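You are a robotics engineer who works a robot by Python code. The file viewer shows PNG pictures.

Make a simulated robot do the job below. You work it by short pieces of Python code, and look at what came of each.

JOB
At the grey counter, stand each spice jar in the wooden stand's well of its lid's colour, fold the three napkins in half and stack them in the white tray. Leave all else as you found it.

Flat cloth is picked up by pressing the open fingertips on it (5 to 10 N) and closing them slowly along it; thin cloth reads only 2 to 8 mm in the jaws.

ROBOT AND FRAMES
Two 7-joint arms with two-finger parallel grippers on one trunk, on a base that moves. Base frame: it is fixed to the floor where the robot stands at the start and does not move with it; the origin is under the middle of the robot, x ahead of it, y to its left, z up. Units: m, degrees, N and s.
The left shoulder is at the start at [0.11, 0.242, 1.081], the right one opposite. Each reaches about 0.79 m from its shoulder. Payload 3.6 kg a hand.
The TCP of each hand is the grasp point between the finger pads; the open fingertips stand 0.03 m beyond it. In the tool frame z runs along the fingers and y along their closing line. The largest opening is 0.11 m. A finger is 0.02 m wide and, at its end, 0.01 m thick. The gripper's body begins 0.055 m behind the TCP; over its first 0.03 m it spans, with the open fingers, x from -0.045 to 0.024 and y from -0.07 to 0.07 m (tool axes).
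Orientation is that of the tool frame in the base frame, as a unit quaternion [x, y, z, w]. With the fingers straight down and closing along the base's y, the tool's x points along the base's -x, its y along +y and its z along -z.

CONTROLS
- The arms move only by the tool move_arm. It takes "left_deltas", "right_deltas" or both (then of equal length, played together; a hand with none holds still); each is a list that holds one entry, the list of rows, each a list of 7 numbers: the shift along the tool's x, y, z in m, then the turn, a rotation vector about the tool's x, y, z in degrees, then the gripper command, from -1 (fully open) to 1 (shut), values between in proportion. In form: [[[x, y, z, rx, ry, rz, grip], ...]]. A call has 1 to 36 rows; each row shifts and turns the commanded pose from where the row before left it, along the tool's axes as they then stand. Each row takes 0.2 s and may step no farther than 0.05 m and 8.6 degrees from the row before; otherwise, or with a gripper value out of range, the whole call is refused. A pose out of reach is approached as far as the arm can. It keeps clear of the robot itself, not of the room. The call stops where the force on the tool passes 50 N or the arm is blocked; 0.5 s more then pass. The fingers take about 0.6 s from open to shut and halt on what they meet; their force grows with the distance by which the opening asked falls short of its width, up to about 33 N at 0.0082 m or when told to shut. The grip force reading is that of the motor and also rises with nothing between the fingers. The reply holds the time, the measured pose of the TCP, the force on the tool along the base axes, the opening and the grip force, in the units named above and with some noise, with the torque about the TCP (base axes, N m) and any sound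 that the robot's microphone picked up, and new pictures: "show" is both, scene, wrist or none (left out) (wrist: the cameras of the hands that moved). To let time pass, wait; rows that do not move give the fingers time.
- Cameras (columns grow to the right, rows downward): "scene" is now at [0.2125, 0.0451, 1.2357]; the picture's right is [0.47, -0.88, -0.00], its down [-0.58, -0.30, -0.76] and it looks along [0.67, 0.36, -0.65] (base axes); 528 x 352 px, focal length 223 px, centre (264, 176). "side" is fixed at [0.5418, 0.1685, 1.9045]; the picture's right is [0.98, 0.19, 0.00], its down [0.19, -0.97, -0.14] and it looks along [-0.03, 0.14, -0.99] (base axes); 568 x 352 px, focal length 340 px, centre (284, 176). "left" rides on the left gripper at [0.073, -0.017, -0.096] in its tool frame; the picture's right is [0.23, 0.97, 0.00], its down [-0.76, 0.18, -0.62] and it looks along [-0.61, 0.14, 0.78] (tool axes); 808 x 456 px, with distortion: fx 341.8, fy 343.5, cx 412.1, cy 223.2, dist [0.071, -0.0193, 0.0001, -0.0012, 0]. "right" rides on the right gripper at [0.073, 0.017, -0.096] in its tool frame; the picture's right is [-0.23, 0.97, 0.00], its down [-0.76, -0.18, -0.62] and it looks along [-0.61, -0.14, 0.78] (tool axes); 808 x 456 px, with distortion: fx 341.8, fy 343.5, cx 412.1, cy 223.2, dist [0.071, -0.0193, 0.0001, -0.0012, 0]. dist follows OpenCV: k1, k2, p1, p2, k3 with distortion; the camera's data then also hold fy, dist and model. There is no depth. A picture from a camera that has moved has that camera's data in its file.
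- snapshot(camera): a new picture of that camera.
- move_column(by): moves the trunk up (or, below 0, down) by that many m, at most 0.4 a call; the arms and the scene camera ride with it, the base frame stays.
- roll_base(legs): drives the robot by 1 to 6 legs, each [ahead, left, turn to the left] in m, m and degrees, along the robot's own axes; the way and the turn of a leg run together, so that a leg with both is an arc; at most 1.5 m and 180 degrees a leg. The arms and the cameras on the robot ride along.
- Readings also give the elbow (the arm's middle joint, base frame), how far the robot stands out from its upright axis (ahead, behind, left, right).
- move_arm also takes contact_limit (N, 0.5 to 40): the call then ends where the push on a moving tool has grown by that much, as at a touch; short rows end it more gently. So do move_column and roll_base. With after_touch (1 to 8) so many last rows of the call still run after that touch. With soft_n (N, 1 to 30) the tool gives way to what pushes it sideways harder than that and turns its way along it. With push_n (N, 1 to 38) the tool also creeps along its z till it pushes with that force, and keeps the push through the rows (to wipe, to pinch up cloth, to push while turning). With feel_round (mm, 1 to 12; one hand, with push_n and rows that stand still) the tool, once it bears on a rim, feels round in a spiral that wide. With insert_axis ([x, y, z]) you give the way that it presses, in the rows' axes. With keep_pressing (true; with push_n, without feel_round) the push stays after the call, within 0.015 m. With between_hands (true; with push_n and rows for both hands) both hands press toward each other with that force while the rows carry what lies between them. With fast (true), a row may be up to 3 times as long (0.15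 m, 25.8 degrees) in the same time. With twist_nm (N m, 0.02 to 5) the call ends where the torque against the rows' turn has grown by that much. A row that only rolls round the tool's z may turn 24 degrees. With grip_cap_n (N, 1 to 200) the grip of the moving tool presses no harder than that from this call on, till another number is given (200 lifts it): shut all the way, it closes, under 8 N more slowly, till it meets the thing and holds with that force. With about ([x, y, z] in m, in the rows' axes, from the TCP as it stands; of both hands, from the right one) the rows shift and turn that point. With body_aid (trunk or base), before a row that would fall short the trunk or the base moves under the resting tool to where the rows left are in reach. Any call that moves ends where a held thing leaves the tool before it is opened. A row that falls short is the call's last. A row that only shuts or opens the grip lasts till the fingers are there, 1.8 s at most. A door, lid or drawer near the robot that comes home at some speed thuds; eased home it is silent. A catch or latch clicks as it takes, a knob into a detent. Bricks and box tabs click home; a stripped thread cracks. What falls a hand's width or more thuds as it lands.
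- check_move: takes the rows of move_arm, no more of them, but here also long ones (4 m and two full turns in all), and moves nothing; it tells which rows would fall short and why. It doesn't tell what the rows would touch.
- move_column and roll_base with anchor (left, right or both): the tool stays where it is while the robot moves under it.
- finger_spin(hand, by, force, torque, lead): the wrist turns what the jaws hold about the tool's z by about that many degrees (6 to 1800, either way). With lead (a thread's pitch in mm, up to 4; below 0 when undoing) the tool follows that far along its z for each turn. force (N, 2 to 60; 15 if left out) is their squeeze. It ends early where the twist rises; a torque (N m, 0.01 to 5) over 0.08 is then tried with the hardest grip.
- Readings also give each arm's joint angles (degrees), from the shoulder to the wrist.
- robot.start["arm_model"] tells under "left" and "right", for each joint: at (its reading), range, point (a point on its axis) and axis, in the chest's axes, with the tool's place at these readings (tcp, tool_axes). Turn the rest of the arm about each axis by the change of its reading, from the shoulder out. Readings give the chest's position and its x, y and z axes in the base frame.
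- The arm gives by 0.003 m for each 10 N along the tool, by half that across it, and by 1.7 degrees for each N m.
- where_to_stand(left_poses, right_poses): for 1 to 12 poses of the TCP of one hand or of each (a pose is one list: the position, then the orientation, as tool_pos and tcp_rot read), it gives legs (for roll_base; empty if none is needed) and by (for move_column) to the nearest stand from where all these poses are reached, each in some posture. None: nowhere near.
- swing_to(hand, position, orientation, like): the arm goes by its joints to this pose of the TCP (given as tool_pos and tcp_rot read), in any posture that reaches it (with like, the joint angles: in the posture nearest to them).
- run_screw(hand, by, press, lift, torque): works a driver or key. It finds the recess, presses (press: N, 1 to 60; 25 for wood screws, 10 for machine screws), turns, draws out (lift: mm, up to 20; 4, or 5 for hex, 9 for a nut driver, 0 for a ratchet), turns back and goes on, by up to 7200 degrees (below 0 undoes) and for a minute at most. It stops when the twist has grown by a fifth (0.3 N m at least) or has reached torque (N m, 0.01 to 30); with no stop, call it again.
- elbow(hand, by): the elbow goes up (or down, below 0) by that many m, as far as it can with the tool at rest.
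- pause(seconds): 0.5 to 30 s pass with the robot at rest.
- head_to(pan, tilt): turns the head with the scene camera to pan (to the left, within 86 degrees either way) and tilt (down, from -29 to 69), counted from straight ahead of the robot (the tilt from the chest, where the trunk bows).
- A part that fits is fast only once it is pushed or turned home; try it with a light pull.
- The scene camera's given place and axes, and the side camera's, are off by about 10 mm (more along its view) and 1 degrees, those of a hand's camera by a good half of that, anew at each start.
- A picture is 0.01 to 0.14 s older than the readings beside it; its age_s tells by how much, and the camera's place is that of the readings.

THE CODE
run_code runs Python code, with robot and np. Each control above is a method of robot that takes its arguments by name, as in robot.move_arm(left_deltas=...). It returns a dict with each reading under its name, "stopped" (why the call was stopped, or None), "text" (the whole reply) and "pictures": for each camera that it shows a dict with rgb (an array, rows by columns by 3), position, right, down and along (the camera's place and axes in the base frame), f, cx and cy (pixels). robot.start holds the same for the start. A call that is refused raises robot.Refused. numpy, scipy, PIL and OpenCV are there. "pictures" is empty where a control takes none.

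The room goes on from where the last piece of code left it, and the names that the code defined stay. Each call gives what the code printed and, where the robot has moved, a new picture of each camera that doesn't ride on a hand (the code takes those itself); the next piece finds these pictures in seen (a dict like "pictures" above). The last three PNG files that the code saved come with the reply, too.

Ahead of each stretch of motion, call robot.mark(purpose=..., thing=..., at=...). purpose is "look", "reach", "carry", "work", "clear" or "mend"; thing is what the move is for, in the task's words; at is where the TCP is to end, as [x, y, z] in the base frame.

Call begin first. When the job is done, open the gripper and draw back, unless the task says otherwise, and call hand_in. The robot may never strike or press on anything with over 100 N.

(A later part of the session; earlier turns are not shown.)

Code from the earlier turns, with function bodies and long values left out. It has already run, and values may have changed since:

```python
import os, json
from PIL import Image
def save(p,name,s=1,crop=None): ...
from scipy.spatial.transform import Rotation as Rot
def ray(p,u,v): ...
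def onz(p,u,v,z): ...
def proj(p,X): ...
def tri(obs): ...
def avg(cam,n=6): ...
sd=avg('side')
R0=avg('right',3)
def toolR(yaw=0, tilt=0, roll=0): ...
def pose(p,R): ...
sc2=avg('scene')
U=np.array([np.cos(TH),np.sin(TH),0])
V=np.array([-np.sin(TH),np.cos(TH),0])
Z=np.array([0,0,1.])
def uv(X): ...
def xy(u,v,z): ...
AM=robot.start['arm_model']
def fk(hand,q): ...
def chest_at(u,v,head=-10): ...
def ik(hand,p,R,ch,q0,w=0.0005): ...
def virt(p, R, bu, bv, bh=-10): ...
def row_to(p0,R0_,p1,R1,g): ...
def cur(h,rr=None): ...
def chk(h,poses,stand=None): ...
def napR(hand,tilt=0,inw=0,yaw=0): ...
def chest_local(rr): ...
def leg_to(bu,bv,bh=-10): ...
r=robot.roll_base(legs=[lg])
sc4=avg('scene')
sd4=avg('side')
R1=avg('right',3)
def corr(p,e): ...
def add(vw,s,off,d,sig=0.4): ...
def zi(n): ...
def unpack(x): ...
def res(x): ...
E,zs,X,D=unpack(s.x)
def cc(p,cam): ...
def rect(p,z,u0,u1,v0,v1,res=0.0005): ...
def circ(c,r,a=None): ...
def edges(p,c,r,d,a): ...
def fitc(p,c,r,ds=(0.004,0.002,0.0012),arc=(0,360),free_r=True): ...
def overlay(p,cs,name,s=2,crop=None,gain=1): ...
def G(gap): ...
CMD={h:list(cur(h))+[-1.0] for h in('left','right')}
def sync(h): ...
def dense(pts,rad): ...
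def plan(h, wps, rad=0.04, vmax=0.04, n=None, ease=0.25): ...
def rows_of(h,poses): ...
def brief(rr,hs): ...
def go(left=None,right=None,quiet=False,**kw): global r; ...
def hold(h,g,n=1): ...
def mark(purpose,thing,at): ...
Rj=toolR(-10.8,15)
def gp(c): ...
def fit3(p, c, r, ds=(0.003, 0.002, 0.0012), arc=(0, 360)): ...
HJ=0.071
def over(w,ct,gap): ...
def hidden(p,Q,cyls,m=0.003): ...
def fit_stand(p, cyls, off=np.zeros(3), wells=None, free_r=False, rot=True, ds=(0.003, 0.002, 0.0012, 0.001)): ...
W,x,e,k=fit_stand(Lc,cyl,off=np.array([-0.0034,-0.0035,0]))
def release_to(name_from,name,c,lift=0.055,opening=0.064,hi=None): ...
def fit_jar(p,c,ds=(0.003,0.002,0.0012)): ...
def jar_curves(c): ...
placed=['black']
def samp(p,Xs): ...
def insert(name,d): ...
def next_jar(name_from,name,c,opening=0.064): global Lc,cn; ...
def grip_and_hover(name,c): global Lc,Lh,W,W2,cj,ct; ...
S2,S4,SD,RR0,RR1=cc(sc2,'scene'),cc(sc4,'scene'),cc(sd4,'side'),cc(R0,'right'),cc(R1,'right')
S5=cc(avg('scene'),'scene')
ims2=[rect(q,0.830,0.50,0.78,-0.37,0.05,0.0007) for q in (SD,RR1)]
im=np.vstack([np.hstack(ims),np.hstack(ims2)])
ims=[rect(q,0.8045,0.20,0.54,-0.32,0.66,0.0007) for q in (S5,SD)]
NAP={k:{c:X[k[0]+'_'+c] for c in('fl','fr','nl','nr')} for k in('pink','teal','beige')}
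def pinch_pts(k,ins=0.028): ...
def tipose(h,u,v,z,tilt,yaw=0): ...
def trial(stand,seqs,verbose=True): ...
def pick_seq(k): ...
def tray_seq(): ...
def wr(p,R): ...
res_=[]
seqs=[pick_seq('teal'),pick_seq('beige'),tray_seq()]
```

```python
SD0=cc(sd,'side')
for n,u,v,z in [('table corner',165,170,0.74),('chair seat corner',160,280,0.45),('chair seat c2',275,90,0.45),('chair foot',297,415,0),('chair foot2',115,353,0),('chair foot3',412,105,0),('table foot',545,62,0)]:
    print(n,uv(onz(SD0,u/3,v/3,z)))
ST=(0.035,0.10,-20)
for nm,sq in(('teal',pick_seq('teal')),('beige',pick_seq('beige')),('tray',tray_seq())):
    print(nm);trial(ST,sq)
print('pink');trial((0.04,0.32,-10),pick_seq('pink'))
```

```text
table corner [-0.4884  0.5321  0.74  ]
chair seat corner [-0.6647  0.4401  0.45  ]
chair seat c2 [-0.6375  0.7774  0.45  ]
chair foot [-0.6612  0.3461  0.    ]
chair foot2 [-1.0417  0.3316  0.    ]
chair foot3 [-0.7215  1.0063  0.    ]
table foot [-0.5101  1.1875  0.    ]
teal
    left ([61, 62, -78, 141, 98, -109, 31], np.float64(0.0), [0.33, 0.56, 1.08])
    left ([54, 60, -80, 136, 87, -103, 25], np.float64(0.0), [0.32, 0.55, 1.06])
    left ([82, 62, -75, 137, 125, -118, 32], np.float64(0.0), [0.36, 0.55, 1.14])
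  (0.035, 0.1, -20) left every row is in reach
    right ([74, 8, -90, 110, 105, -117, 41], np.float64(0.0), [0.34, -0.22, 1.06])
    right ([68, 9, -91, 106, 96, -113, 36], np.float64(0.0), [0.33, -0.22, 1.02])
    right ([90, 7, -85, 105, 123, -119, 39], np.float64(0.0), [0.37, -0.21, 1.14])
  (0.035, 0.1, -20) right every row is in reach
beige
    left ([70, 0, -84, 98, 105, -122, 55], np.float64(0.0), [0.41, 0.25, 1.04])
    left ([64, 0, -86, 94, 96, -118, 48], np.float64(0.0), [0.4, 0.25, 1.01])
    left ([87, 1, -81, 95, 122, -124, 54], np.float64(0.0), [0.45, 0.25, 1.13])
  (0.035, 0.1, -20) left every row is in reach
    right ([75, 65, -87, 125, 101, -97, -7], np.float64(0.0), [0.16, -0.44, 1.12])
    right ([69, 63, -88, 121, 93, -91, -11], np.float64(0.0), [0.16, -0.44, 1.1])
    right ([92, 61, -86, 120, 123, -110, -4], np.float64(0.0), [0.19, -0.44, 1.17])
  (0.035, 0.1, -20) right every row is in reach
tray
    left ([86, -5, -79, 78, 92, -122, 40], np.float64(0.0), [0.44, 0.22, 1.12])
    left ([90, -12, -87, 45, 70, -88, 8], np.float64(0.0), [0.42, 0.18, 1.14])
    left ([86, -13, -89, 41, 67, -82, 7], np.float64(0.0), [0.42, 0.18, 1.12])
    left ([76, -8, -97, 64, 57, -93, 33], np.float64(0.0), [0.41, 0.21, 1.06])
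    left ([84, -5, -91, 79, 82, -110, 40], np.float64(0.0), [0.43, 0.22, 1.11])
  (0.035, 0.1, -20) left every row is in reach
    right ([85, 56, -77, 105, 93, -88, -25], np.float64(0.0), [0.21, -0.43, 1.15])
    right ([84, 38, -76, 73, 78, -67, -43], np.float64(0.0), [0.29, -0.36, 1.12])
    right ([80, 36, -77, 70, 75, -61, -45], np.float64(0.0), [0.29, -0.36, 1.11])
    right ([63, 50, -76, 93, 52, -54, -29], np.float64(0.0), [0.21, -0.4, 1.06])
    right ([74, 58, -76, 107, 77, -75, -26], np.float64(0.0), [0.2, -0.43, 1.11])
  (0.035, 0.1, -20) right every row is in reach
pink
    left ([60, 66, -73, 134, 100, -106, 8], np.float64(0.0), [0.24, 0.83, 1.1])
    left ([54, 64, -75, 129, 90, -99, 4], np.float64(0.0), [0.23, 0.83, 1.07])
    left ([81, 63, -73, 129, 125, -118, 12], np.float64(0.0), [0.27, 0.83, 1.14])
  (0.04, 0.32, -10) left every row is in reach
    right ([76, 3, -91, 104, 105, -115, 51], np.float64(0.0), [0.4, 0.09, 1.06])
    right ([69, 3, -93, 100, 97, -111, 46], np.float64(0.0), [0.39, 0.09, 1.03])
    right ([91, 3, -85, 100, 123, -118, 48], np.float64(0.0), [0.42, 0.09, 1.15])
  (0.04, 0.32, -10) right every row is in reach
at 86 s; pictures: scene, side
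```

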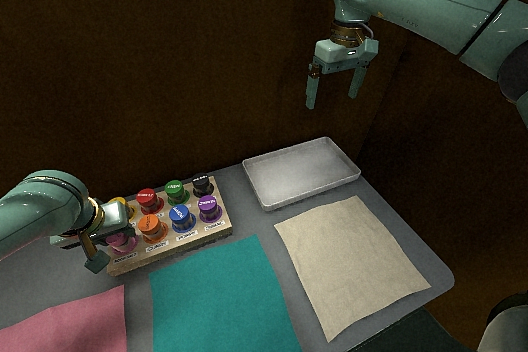

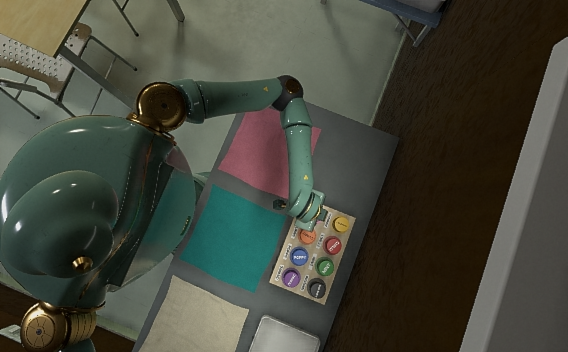

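```python
placed.append('pink')
p0=CMD['left'][0]
mark('clear','pink-lidded spice jar',p0+0.07*Z)
go(left=hold('left',G(0.052))+[(p0+dz*Z,Rj,G(0.052)) for dz in(0.015,0.045,0.07)])
PP,YW=pinch_pts('pink')
mark('reach','pink napkin',PP['left']+0.06*Z)
r=robot.roll_base(legs=[leg_to(0.04,0.32,-10.4)])
print(r['stopped'],uv(r['robot x, y, heading'][:2]+[0]),r['robot x, y, heading'])
for h in CMD: sync(h)
brief(r,['left','right'])
def two(wl,wr_,rad=0.05,vmax=0.04,n=None,ease=0.25):
    if n is None: n=max(len(plan('left',wl,rad,vmax,ease=ease)),len(plan('right',wr_,rad,vmax,ease=ease)))
    return dict(left=plan('left',wl,rad,vmax,n,ease),right=plan('right',wr_,rad,vmax,n,ease))
OPEN=0.046
tl=tipose('left',*uv(PP['left'])[:2],0.83,0,YW);tr=tipose('right',*uv(PP['right'])[:2],0.83,0,YW)
mv=two([(tl[0]+0.09*Z+0.02*U,tl[1],G(OPEN)),(tl[0],None,None)],[(tr[0]+0.12*Z+0.02*U,tr[1],G(OPEN)),(tr[0],None,None)],rad=0.06)
print(len(mv['left']),robot.check_move(left_deltas=[rows_of('left',mv['left'])],right_deltas=[rows_of('right',mv['right'])])['text'])
for p,R,g in mv['right'][::3]: print(uv(p))
```

```text
t 87.9 stopped: None
  left uvz [0.5739 0.3239 0.9537] err [-0.0001 -0.     -0.0004] 0.2 F [0.2, 0.0, -0.6] gap 0.0522 gf 0.0 elb [0.4   0.583 1.103] q [78, 41, -74, 114, 100, -114, 105]
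  ! left joints allow a turn about the tool's z of: [280.0, -70.0]
None [0.0414 0.3224 0.    ] [0.0968, 0.3103, -10.7]
t 90.0 stopped: None
  left uvz [0.5349 0.4827 0.954 ] err [0. 0. 0.] 0.0 F [0.1, -0.1, -0.1] gap 0.0522 gf 0.2 elb [0.363 0.744 1.103] q [78, 41, -74, 114, 100, -114, 105]
  right uvz [ 0.5836 -0.0653  1.0672] err [0. 0. 0.] 0.0 F [0.3, -0.4, 0.1] gap 0.11 gf 0.1 elb [ 0.313 -0.156  1.206] q [104, 54, -84, 79, 135, -125, 69]
21 every row is in reach
[ 0.5808 -0.0588  1.0659]
[ 0.5559 -0.0012  1.0546]
[0.5135 0.0972 1.0354]
[0.4703 0.1972 1.0158]
[0.4272 0.2972 0.9962]
[0.3923 0.3705 0.9622]
[0.3749 0.3802 0.8811]
at 90 s; pictures: scene, side
```

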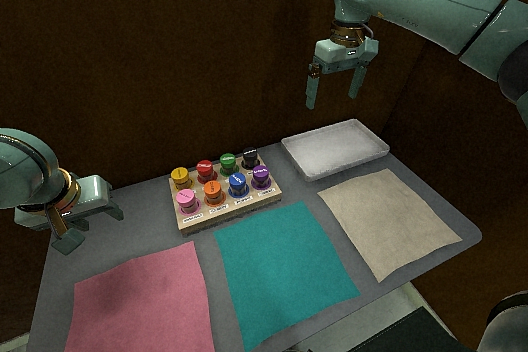

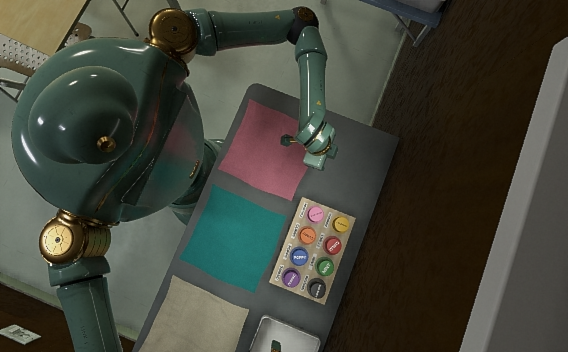

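```python
mark('reach','pink napkin',tl[0]-0.027*Z)
go(**mv,show='wrist')
La=cc(r['pictures']['left'],'left');Ra=cc(r['pictures']['right'],'right')
def show2(a,b,name,cs=()):
    overlay(a,cs,'t1.png',1);overlay(b,cs,'t2.png',1)
    im=np.hstack([np.asarray(Image.open('t1.png')),np.asarray(Image.open('t2.png'))]);os.remove('t1.png');os.remove('t2.png')
    Image.fromarray(im).save(name)
overlay(La,[np.array(list(NAP['pink'].values()))],'a.png',2);overlay(Ra,[np.array(list(NAP['pink'].values()))],'b.png',2)
```

```text
t 94.7 stopped: None
  left uvz [0.3767 0.5824 0.8596] err [-0.0007  0.0007 -0.0004] 0.2 F [0.1, 0.0, 0.2] gap 0.0462 gf 0.0 elb [0.237 0.835 1.075] q [50, 65, -67, 134, 95, -106, 8]
  right uvz [0.3707 0.3808 0.86  ] err [-0.0006  0.0006  0.    ] 0.3 F [0.2, -0.1, 0.3] gap 0.0451 gf 0.0 elb [0.392 0.092 1.047] q [72, 3, -92, 103, 102, -114, 49]
  ! left joints allow a turn about the tool's z of: [180.0, -160.0]
  ! right joints allow a turn about the tool's z of: [130.0, -230.0]
at 95 s; pictures: scene, side, a.png, b.png
```

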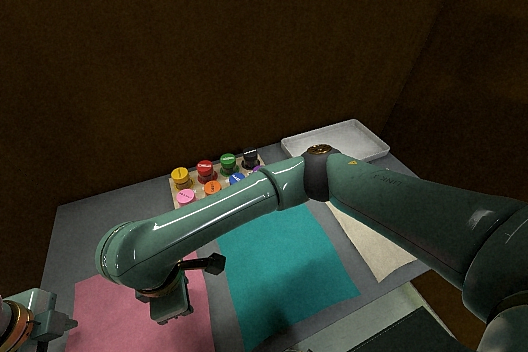

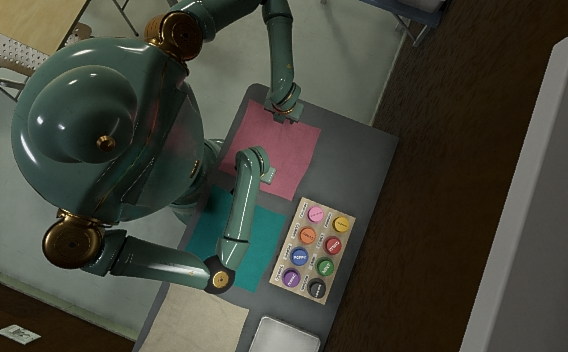

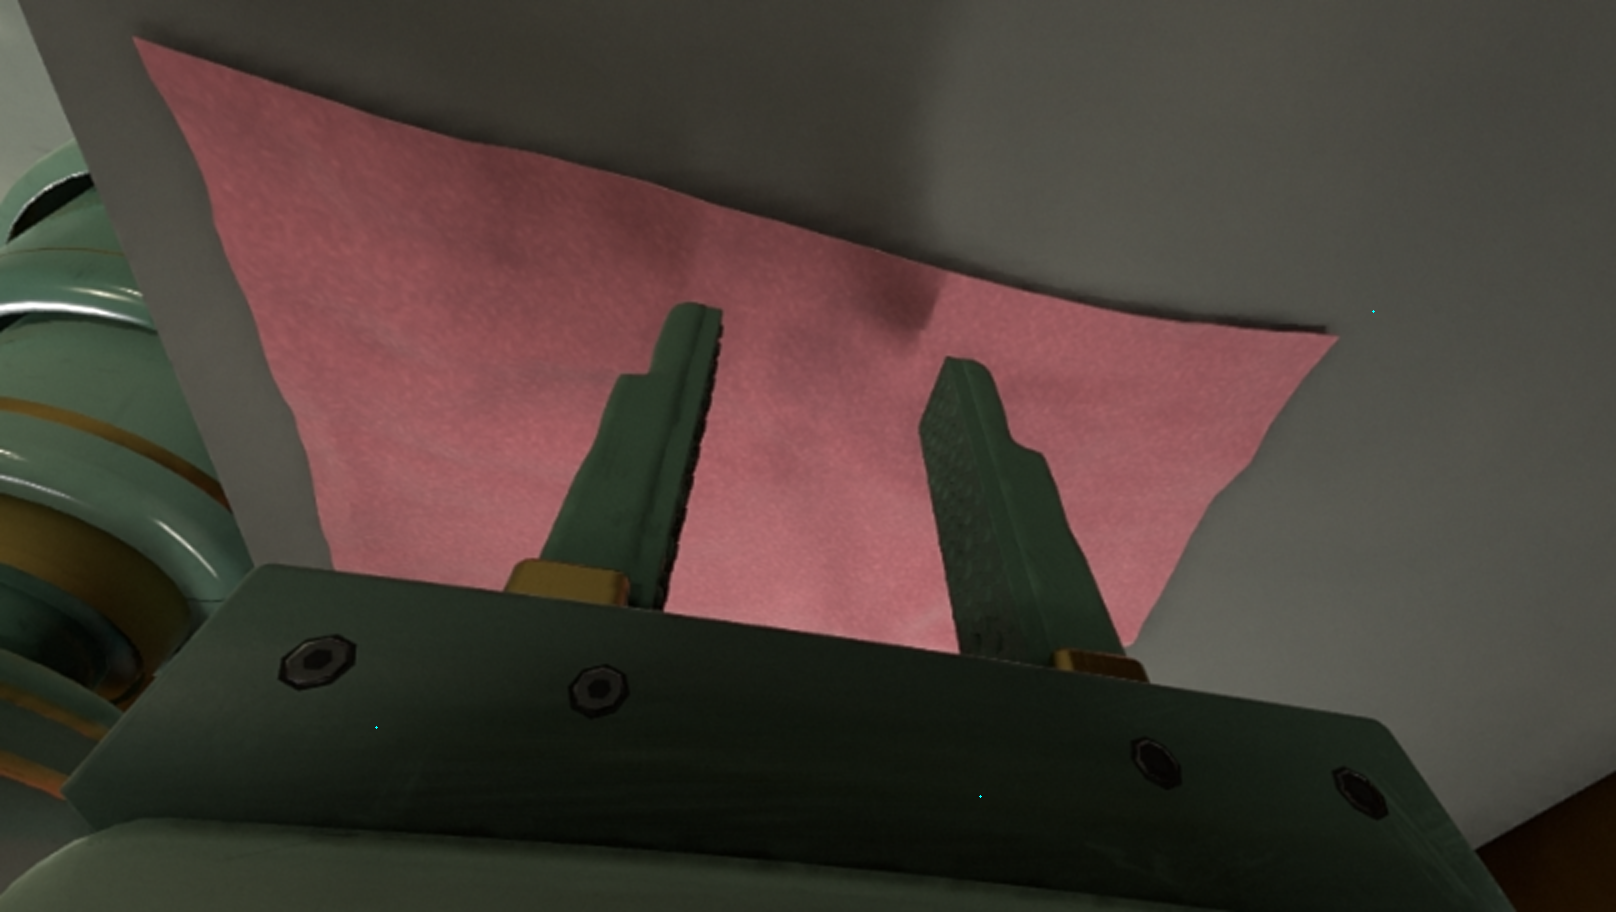

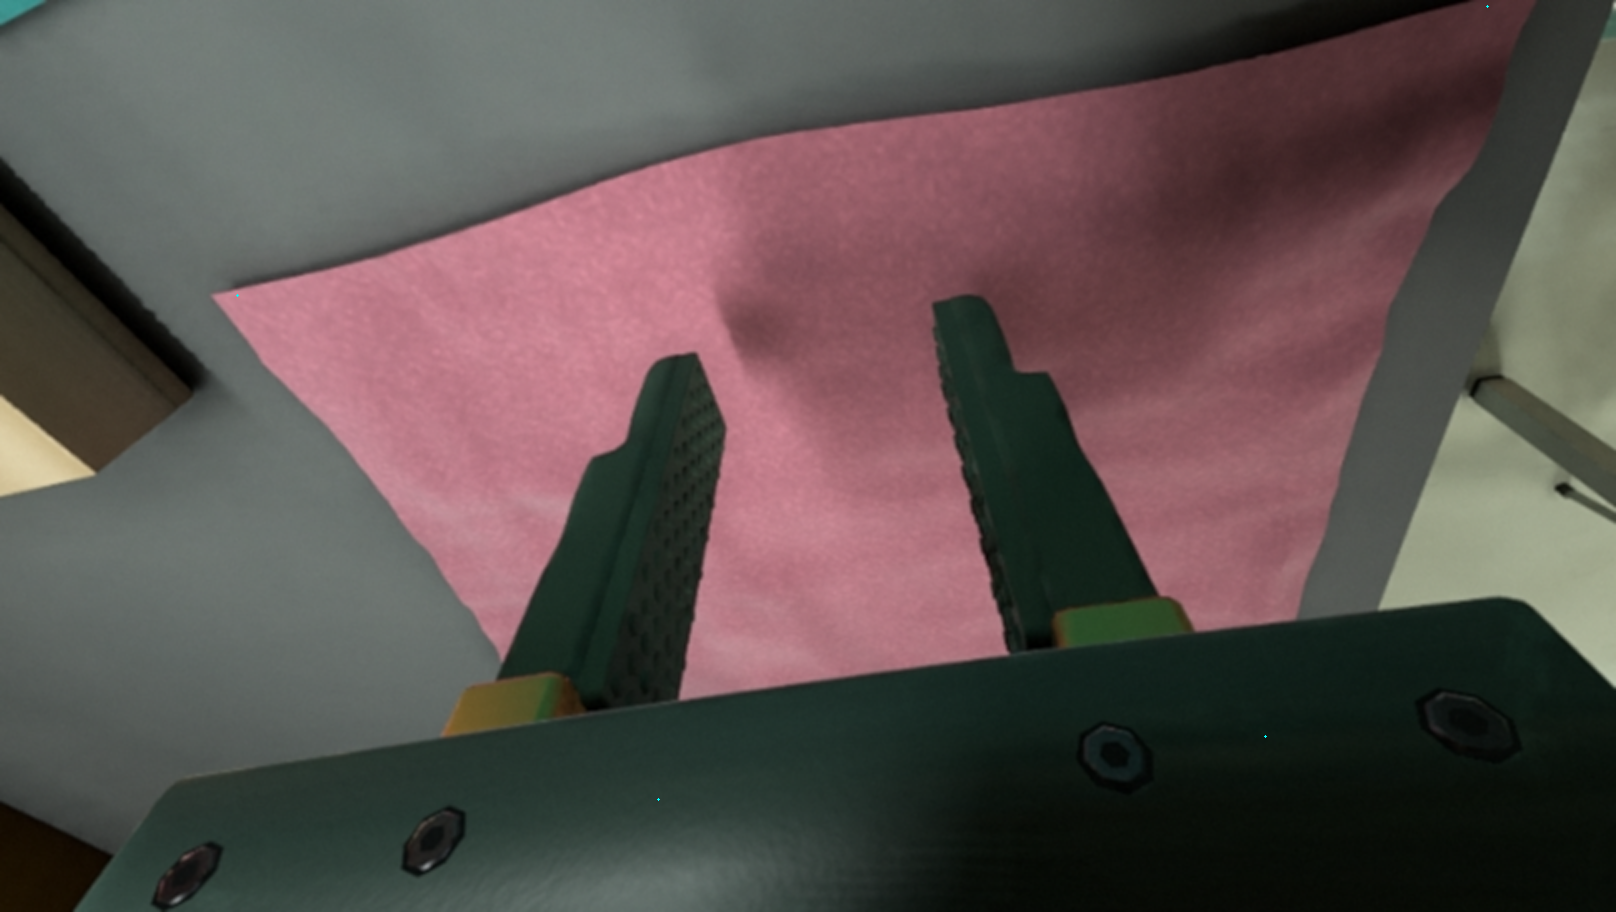

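```python
def tips(q,h,px):
    p,R=cur(h);o_=[]
    for u,v in px:
        o,d=ray(q,u/2,v/2);o=R.T@(o-p);d=R.T@d;o_.append(o+d*(0.03-o[2])/d[2])
    return np.array(o_)
print(tips(La,'left',[(722,310),(947,356),(919,428)]));print(tips(Ra,'right',[(696,353),(726,428),(932,303)]))
for z in (0.8042,0.807):
    a,b=uv(onz(La,133/2,37/2,z)),uv(onz(La,1338/2,338/2,z));print('L',a,b,(a+b)/2,np.linalg.norm(a-b),uv(onz(La,815/2,232/2,z)))
    a,b=uv(onz(Ra,1541/2,-12/2,z)),uv(onz(Ra,212/2,295/2,z));print('R',a,b,(a+b)/2,np.linalg.norm(a-b),uv(onz(Ra,815/2,129/2,z)))
Image.fromarray(np.hstack([rect(La,0.8045,0.2,0.54,0.45,0.65,0.0005),rect(Ra,0.8045,0.2,0.54,0.30,0.5,0.0005)])).save('a.png')
```

```text
[[ 0.0046 -0.0212  0.03  ]
 [ 0.0049  0.0276  0.03  ]
 [-0.0149  0.0278  0.03  ]]
[[ 0.0061 -0.0259  0.03  ]
 [-0.0142 -0.026   0.03  ]
 [ 0.0062  0.0242  0.03  ]]
L [0.242  0.6063 0.8042] [0.5055 0.5959 0.8042] [0.3737 0.6011 0.8042] 0.26375769750673955 [0.373  0.5975 0.8042]
R [0.2311 0.3578 0.8042] [0.5071 0.3447 0.8042] [0.3691 0.3512 0.8042] 0.2763120312251894 [0.3623 0.3444 0.8042]
L [0.2442 0.6072 0.807 ] [0.5029 0.597  0.807 ] [0.3735 0.6021 0.807 ] 0.2589309670519159 [0.3728 0.5986 0.807 ]
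R [0.2333 0.3569 0.807 ] [0.5042 0.344  0.807 ] [0.3688 0.3505 0.807 ] 0.27121540654156884 [0.3621 0.3437 0.807 ]
at 95 s; pictures: a.png
```

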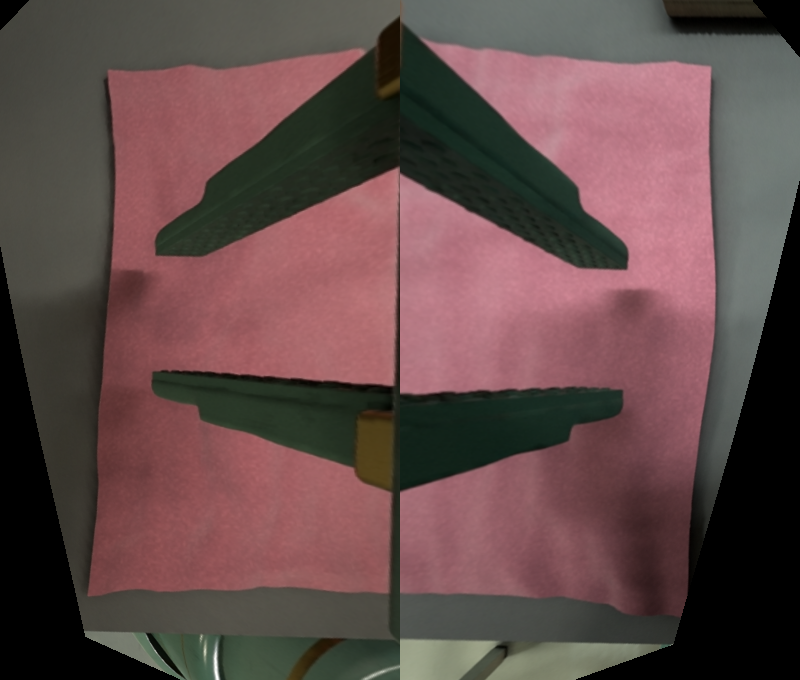

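```python
dl=-0.007*U-0.004*V-0.016*Z;dr=-0.002*U-0.011*V-0.014*Z
mark('reach','pink napkin',CMD['left'][0]+dl-0.01*Z)
go(left=[(CMD['left'][0]+dl*k,CMD['left'][1],G(OPEN)) for k in(0.6,1)],right=[(CMD['right'][0]+dr*k,CMD['right'][1],G(OPEN)) for k in(0.6,1)])
KEEP={h:CMD[h][1].copy() for h in CMD}
go(left=hold('left',G(OPEN),5),right=hold('right',G(OPEN),5),push_n=7,show='wrist')
show2(cc(r['pictures']['left'],'left'),cc(r['pictures']['right'],'right'),'a.png')
```

```text
t 95.5 stopped: None
  left uvz [0.3696 0.5782 0.8438] err [-0.0008  0.0005 -0.0002] 0.2 F [0.1, 0.2, 0.0] gap 0.0462 gf 0.0 elb [0.234 0.832 1.067] q [48, 64, -68, 133, 91, -105, 8]
  right uvz [0.3689 0.3698 0.8463] err [-0.0005  0.0006  0.0003] 0.2 F [0.3, -0.2, 0.2] gap 0.0451 gf 0.0 elb [0.388 0.082 1.038] q [71, 5, -92, 104, 99, -113, 48]
  ! left joints allow a turn about the tool's z of: [180.0, -160.0]
  ! right joints allow a turn about the tool's z of: [120.0, -220.0]
t 97.0 stopped: None
  left uvz [0.3702 0.5782 0.8327] err [-0.0001  0.0005 -0.0113] 0.2 F [0.1, 0.2, 0.0] gap 0.0462 gf 0.1 elb [0.232 0.831 1.062] q [46, 63, -68, 132, 89, -103, 7]
  right uvz [0.3692 0.3692 0.8342] err [-0.0002  0.     -0.0118] 0.3 F [0.1, -0.1, 0.1] gap 0.0451 gf 0.0 elb [0.384 0.081 1.03 ] q [69, 5, -93, 103, 97, -112, 46]
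  ! left joints allow a turn about the tool's z of: [180.0, -160.0]
  ! right joints allow a turn about the tool's z of: [130.0, -220.0]
at 97 s; pictures: scene, side, a.png
```

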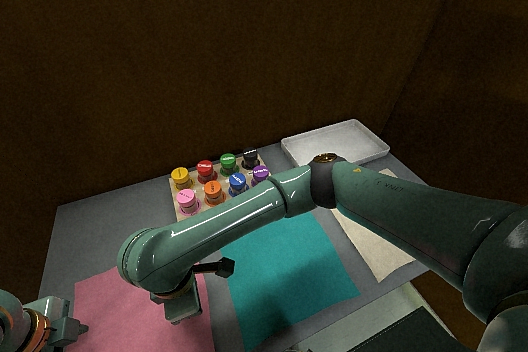

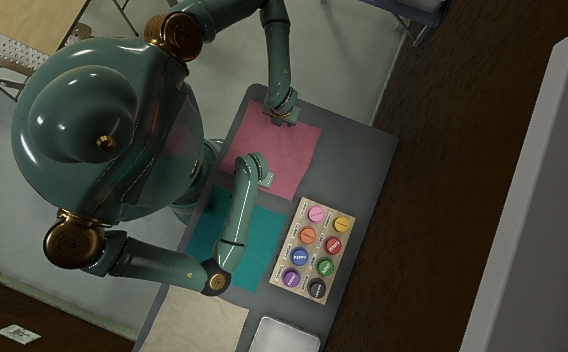

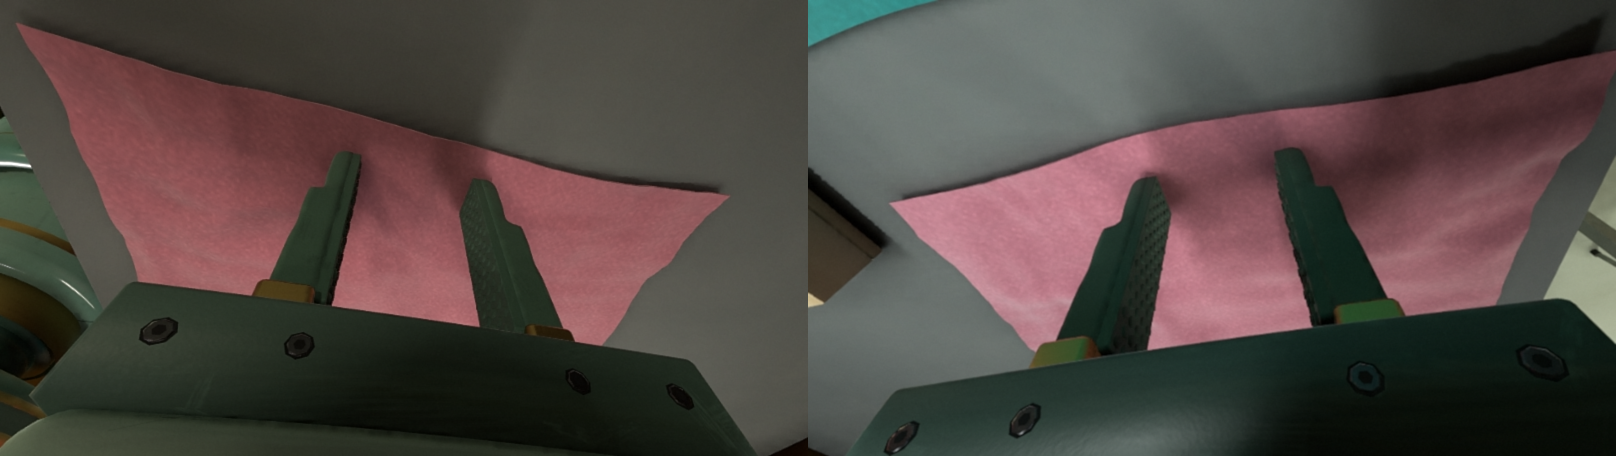

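```python
go(left=hold('left',G(OPEN),6),right=hold('right',G(OPEN),6),push_n=7,show='wrist')
show2(cc(r['pictures']['left'],'left'),cc(r['pictures']['right'],'right'),'a.png')
```

```text
t 98.4 stopped: None
  left uvz [0.3699 0.5784 0.8313] err [-0.0003  0.0002 -0.0014] 0.1 F [-0.3, 0.9, 6.8] gap 0.0461 gf 0.1 elb [0.233 0.83  1.061] q [46, 63, -68, 131, 89, -103, 6]
  right uvz [0.3689 0.3694 0.8303] err [-0.0003  0.0001 -0.0039] 0.1 F [-0.5, -1.1, 7.2] gap 0.0451 gf 0.1 elb [0.382 0.081 1.028] q [69, 5, -93, 103, 96, -112, 46]
  ! left joints allow a turn about the tool's z of: [170.0, -160.0]
  ! right joints allow a turn about the tool's z of: [130.0, -220.0]
at 98 s; pictures: scene, side, a.png
```

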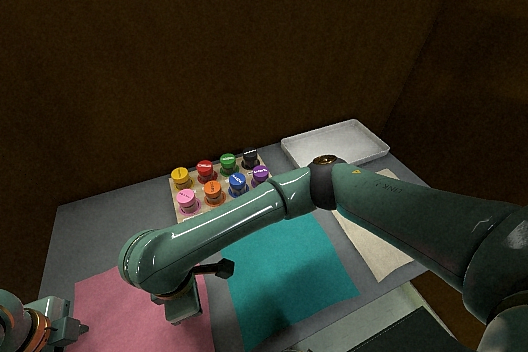

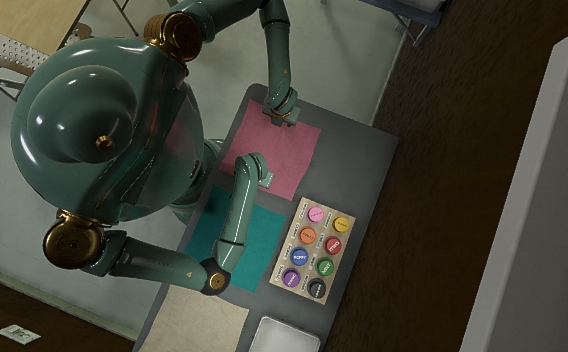

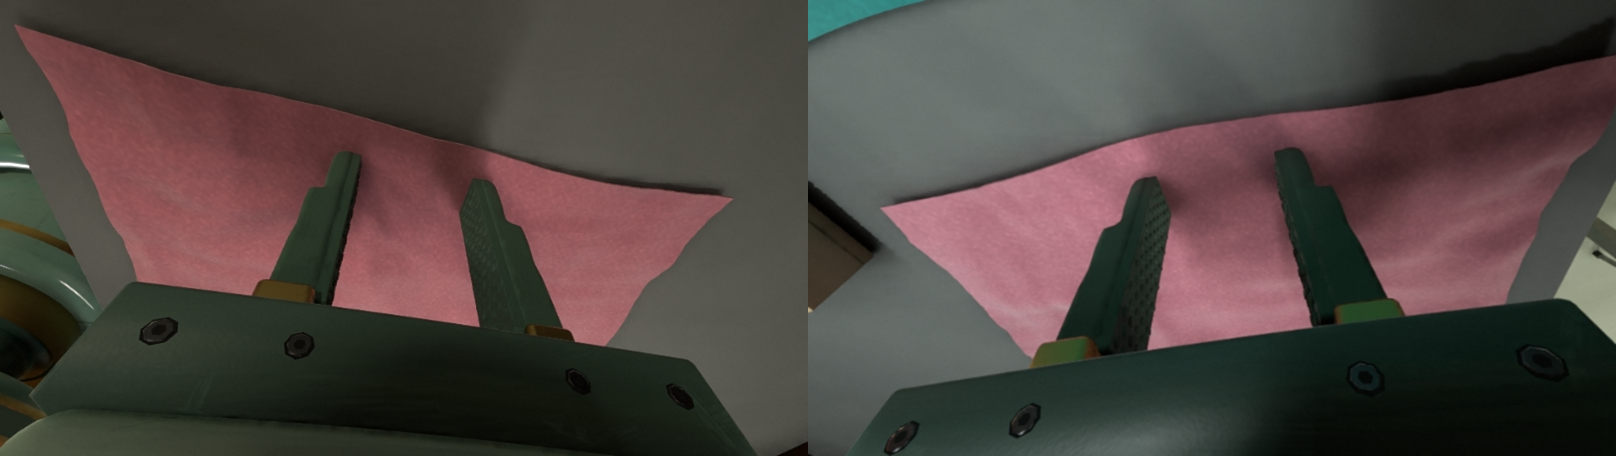

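```python
gs=[G(g) for g in(0.040,0.034,0.028,0.022,0.016,0.009,0.0,0.0)]
mark('work','pink napkin',CMD['left'][0])
go(left=[(CMD['left'][0],CMD['left'][1],g) for g in gs],right=[(CMD['right'][0],CMD['right'][1],g) for g in gs],push_n=7,show='wrist')
show2(cc(r['pictures']['left'],'left'),cc(r['pictures']['right'],'right'),'a.png')
```

```text
t 106.2 stopped: None
  left uvz [0.369  0.578  0.8313] err [-0.0008 -0.0005  0.    ] 0.4 F [-3.6, 0.7, 7.0] gap 0.002 gf 10.7 elb [0.233 0.83  1.061] q [46, 63, -68, 131, 89, -103, 6]
  right uvz [0.3689 0.3696 0.8304] err [0.0001 0.0002 0.0001] 0.4 F [0.8, -0.7, 8.6] gap 0.002 gf 17.6 elb [0.382 0.081 1.028] q [69, 5, -93, 103, 96, -112, 45]
  ! left joints allow a turn about the tool's z of: [170.0, -160.0]
  ! right joints allow a turn about the tool's z of: [130.0, -220.0]
at 106 s; pictures: scene, side, a.png
```

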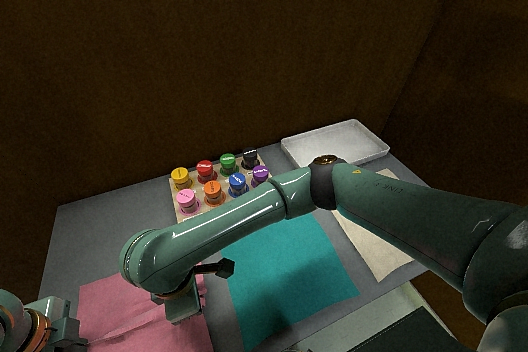

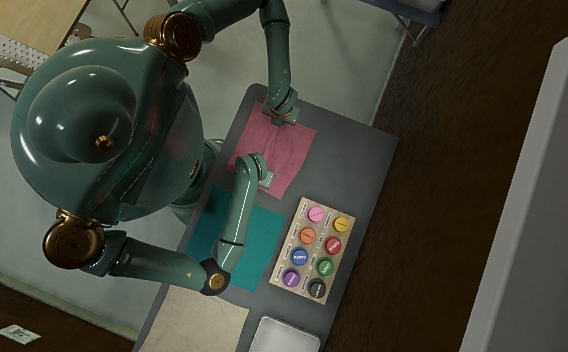

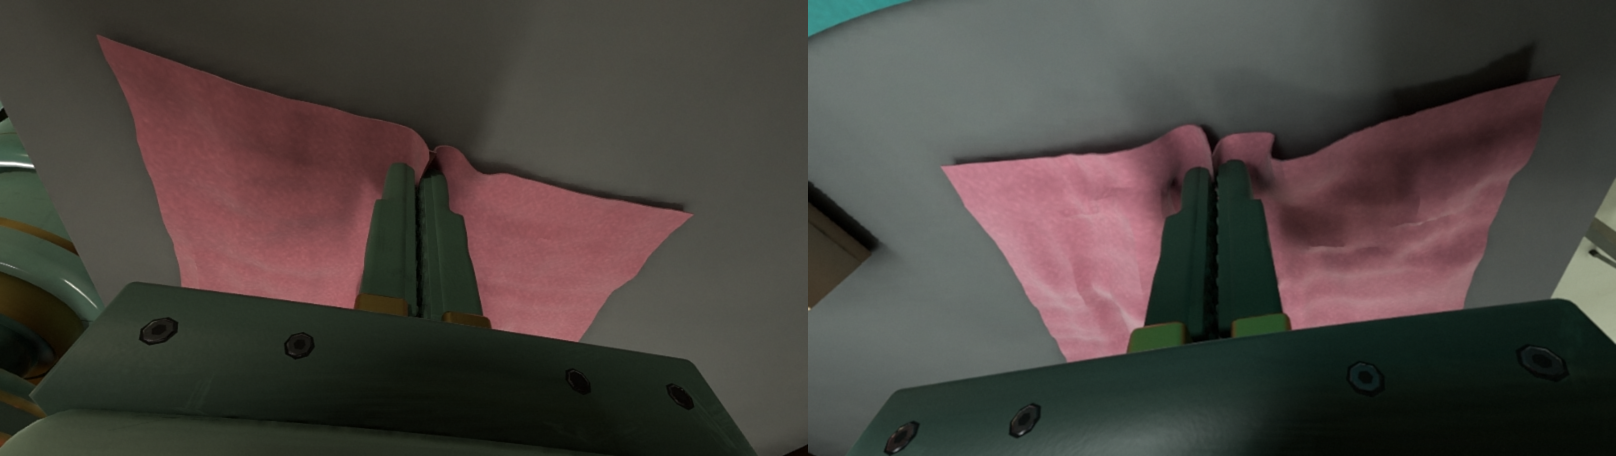

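```python
save(r['pictures']['left'],'b.png',4,(330,100,530,260));save(r['pictures']['right'],'c.png',4,(310,100,510,260))
d=0.15*Z+0.04*U
mark('work','pink napkin',CMD['left'][0]+d)
mv=two([(CMD['left'][0]+0.06*Z,KEEP['left'],1),(CMD['left'][0]+d,None,1)],[(CMD['right'][0]+0.06*Z,KEEP['right'],1),(CMD['right'][0]+d,None,1)],vmax=0.025)
go(**mv,show='wrist')
La=cc(r['pictures']['left'],'left');Ra=cc(r['pictures']['right'],'right')
show2(La,Ra,'a.png')
```

```text
t 108.5 stopped: None
  left uvz [0.4095 0.5776 0.9792] err [ 0.0005 -0.0004 -0.0021] 0.6 F [-0.1, 0.2, -0.3] gap 0.002 gf 11.2 elb [0.277 0.83  1.127] q [74, 63, -65, 134, 126, -124, 20]
  right uvz [0.409  0.3692 0.9771] err [ 0.0001 -0.0003 -0.0033] 0.5 F [0.0, 0.3, 0.1] gap 0.002 gf 16.9 elb [0.421 0.081 1.142] q [90, 5, -85, 105, 123, -118, 50]
  ! left joints allow a turn about the tool's z of: [220.0, -160.0]
  ! right joints allow a turn about the tool's z of: [180.0, -250.0]
at 109 s; pictures: scene, side, b.png, c.png, a.png
```

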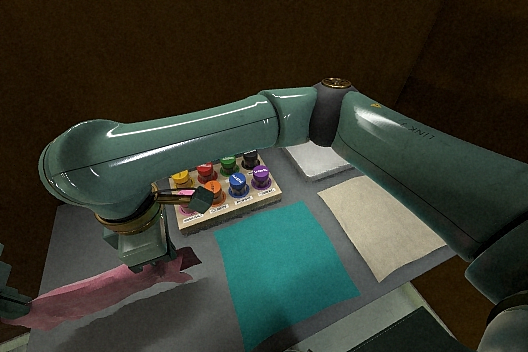

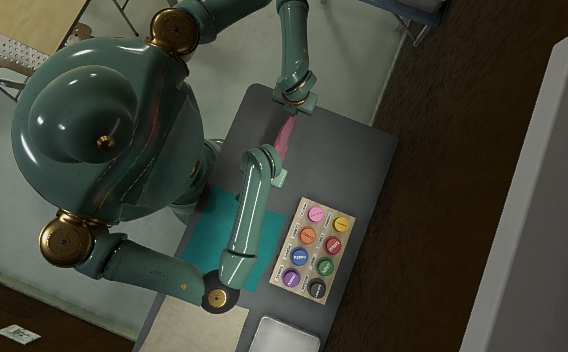

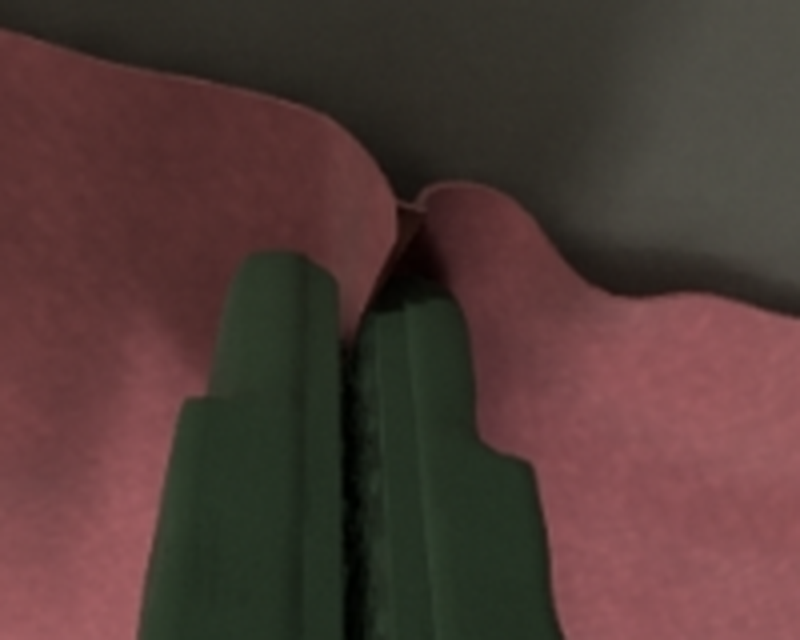

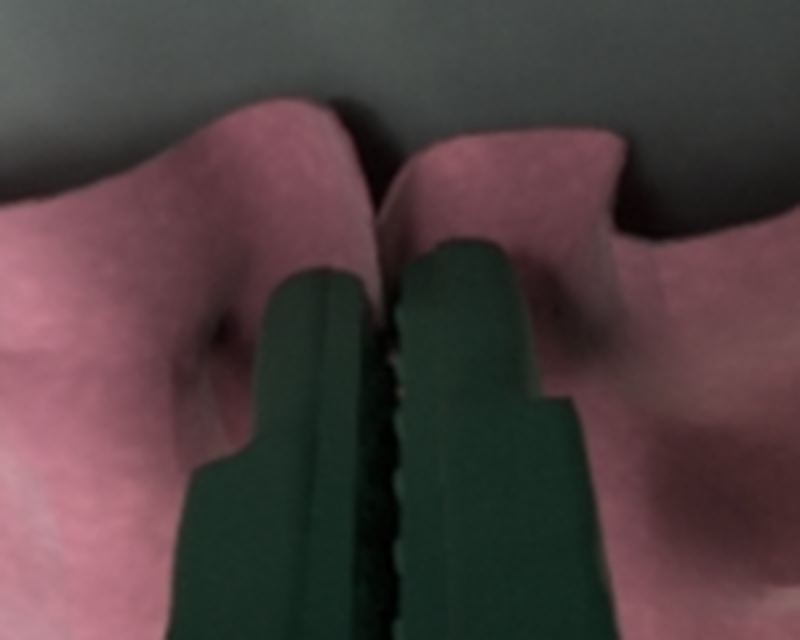

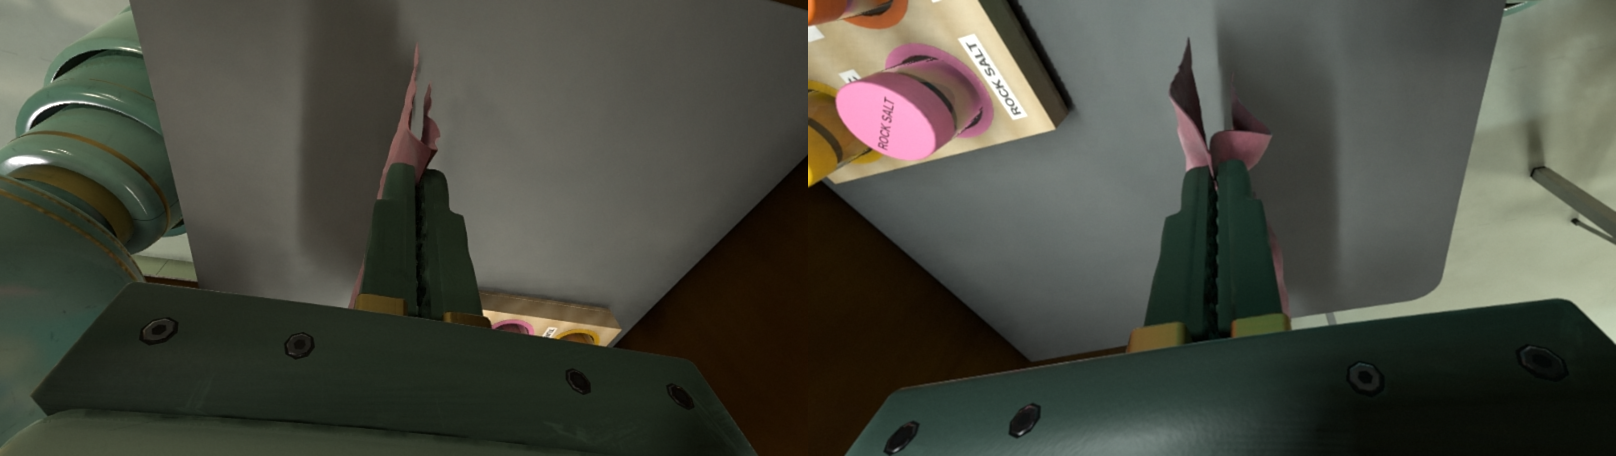

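```python
S=cc(avg('scene',4),'scene');SD=cc(avg('side',4),'side')
save(S,'a.png',6,(0,200,250,352));save(SD,'b.png',8,(240,80,340,200))
La=cc(avg('left',2),'left');Ra=cc(avg('right',2),'right')
im=np.hstack([np.asarray(La['rgb'])[10:230,330:510],np.asarray(Ra['rgb'])[10:230,320:500]])
Image.fromarray(np.clip(im*1.4,0,255).astype(np.uint8)).resize((1440,880),Image.LANCZOS).save('c.png')
for q,u,v in[(La,417,40),(La,429,85),(Ra,381,38),(Ra,424,100)]:
    print([uv(onz(q,u,v,z)).round(3).tolist() for z in(0.82,0.83,0.84,0.86)])
```

```text
[[0.409, 0.605, 0.82], [0.409, 0.607, 0.83], [0.408, 0.609, 0.84], [0.407, 0.612, 0.86]]
[[0.424, 0.579, 0.82], [0.422, 0.582, 0.83], [0.421, 0.585, 0.84], [0.419, 0.59, 0.86]]
[[0.42, 0.338, 0.82], [0.419, 0.336, 0.83], [0.418, 0.335, 0.84], [0.415, 0.331, 0.86]]
[[0.403, 0.383, 0.82], [0.402, 0.38, 0.83], [0.402, 0.376, 0.84], [0.401, 0.37, 0.86]]
at 110 s; pictures: a.png, b.png, c.png
```

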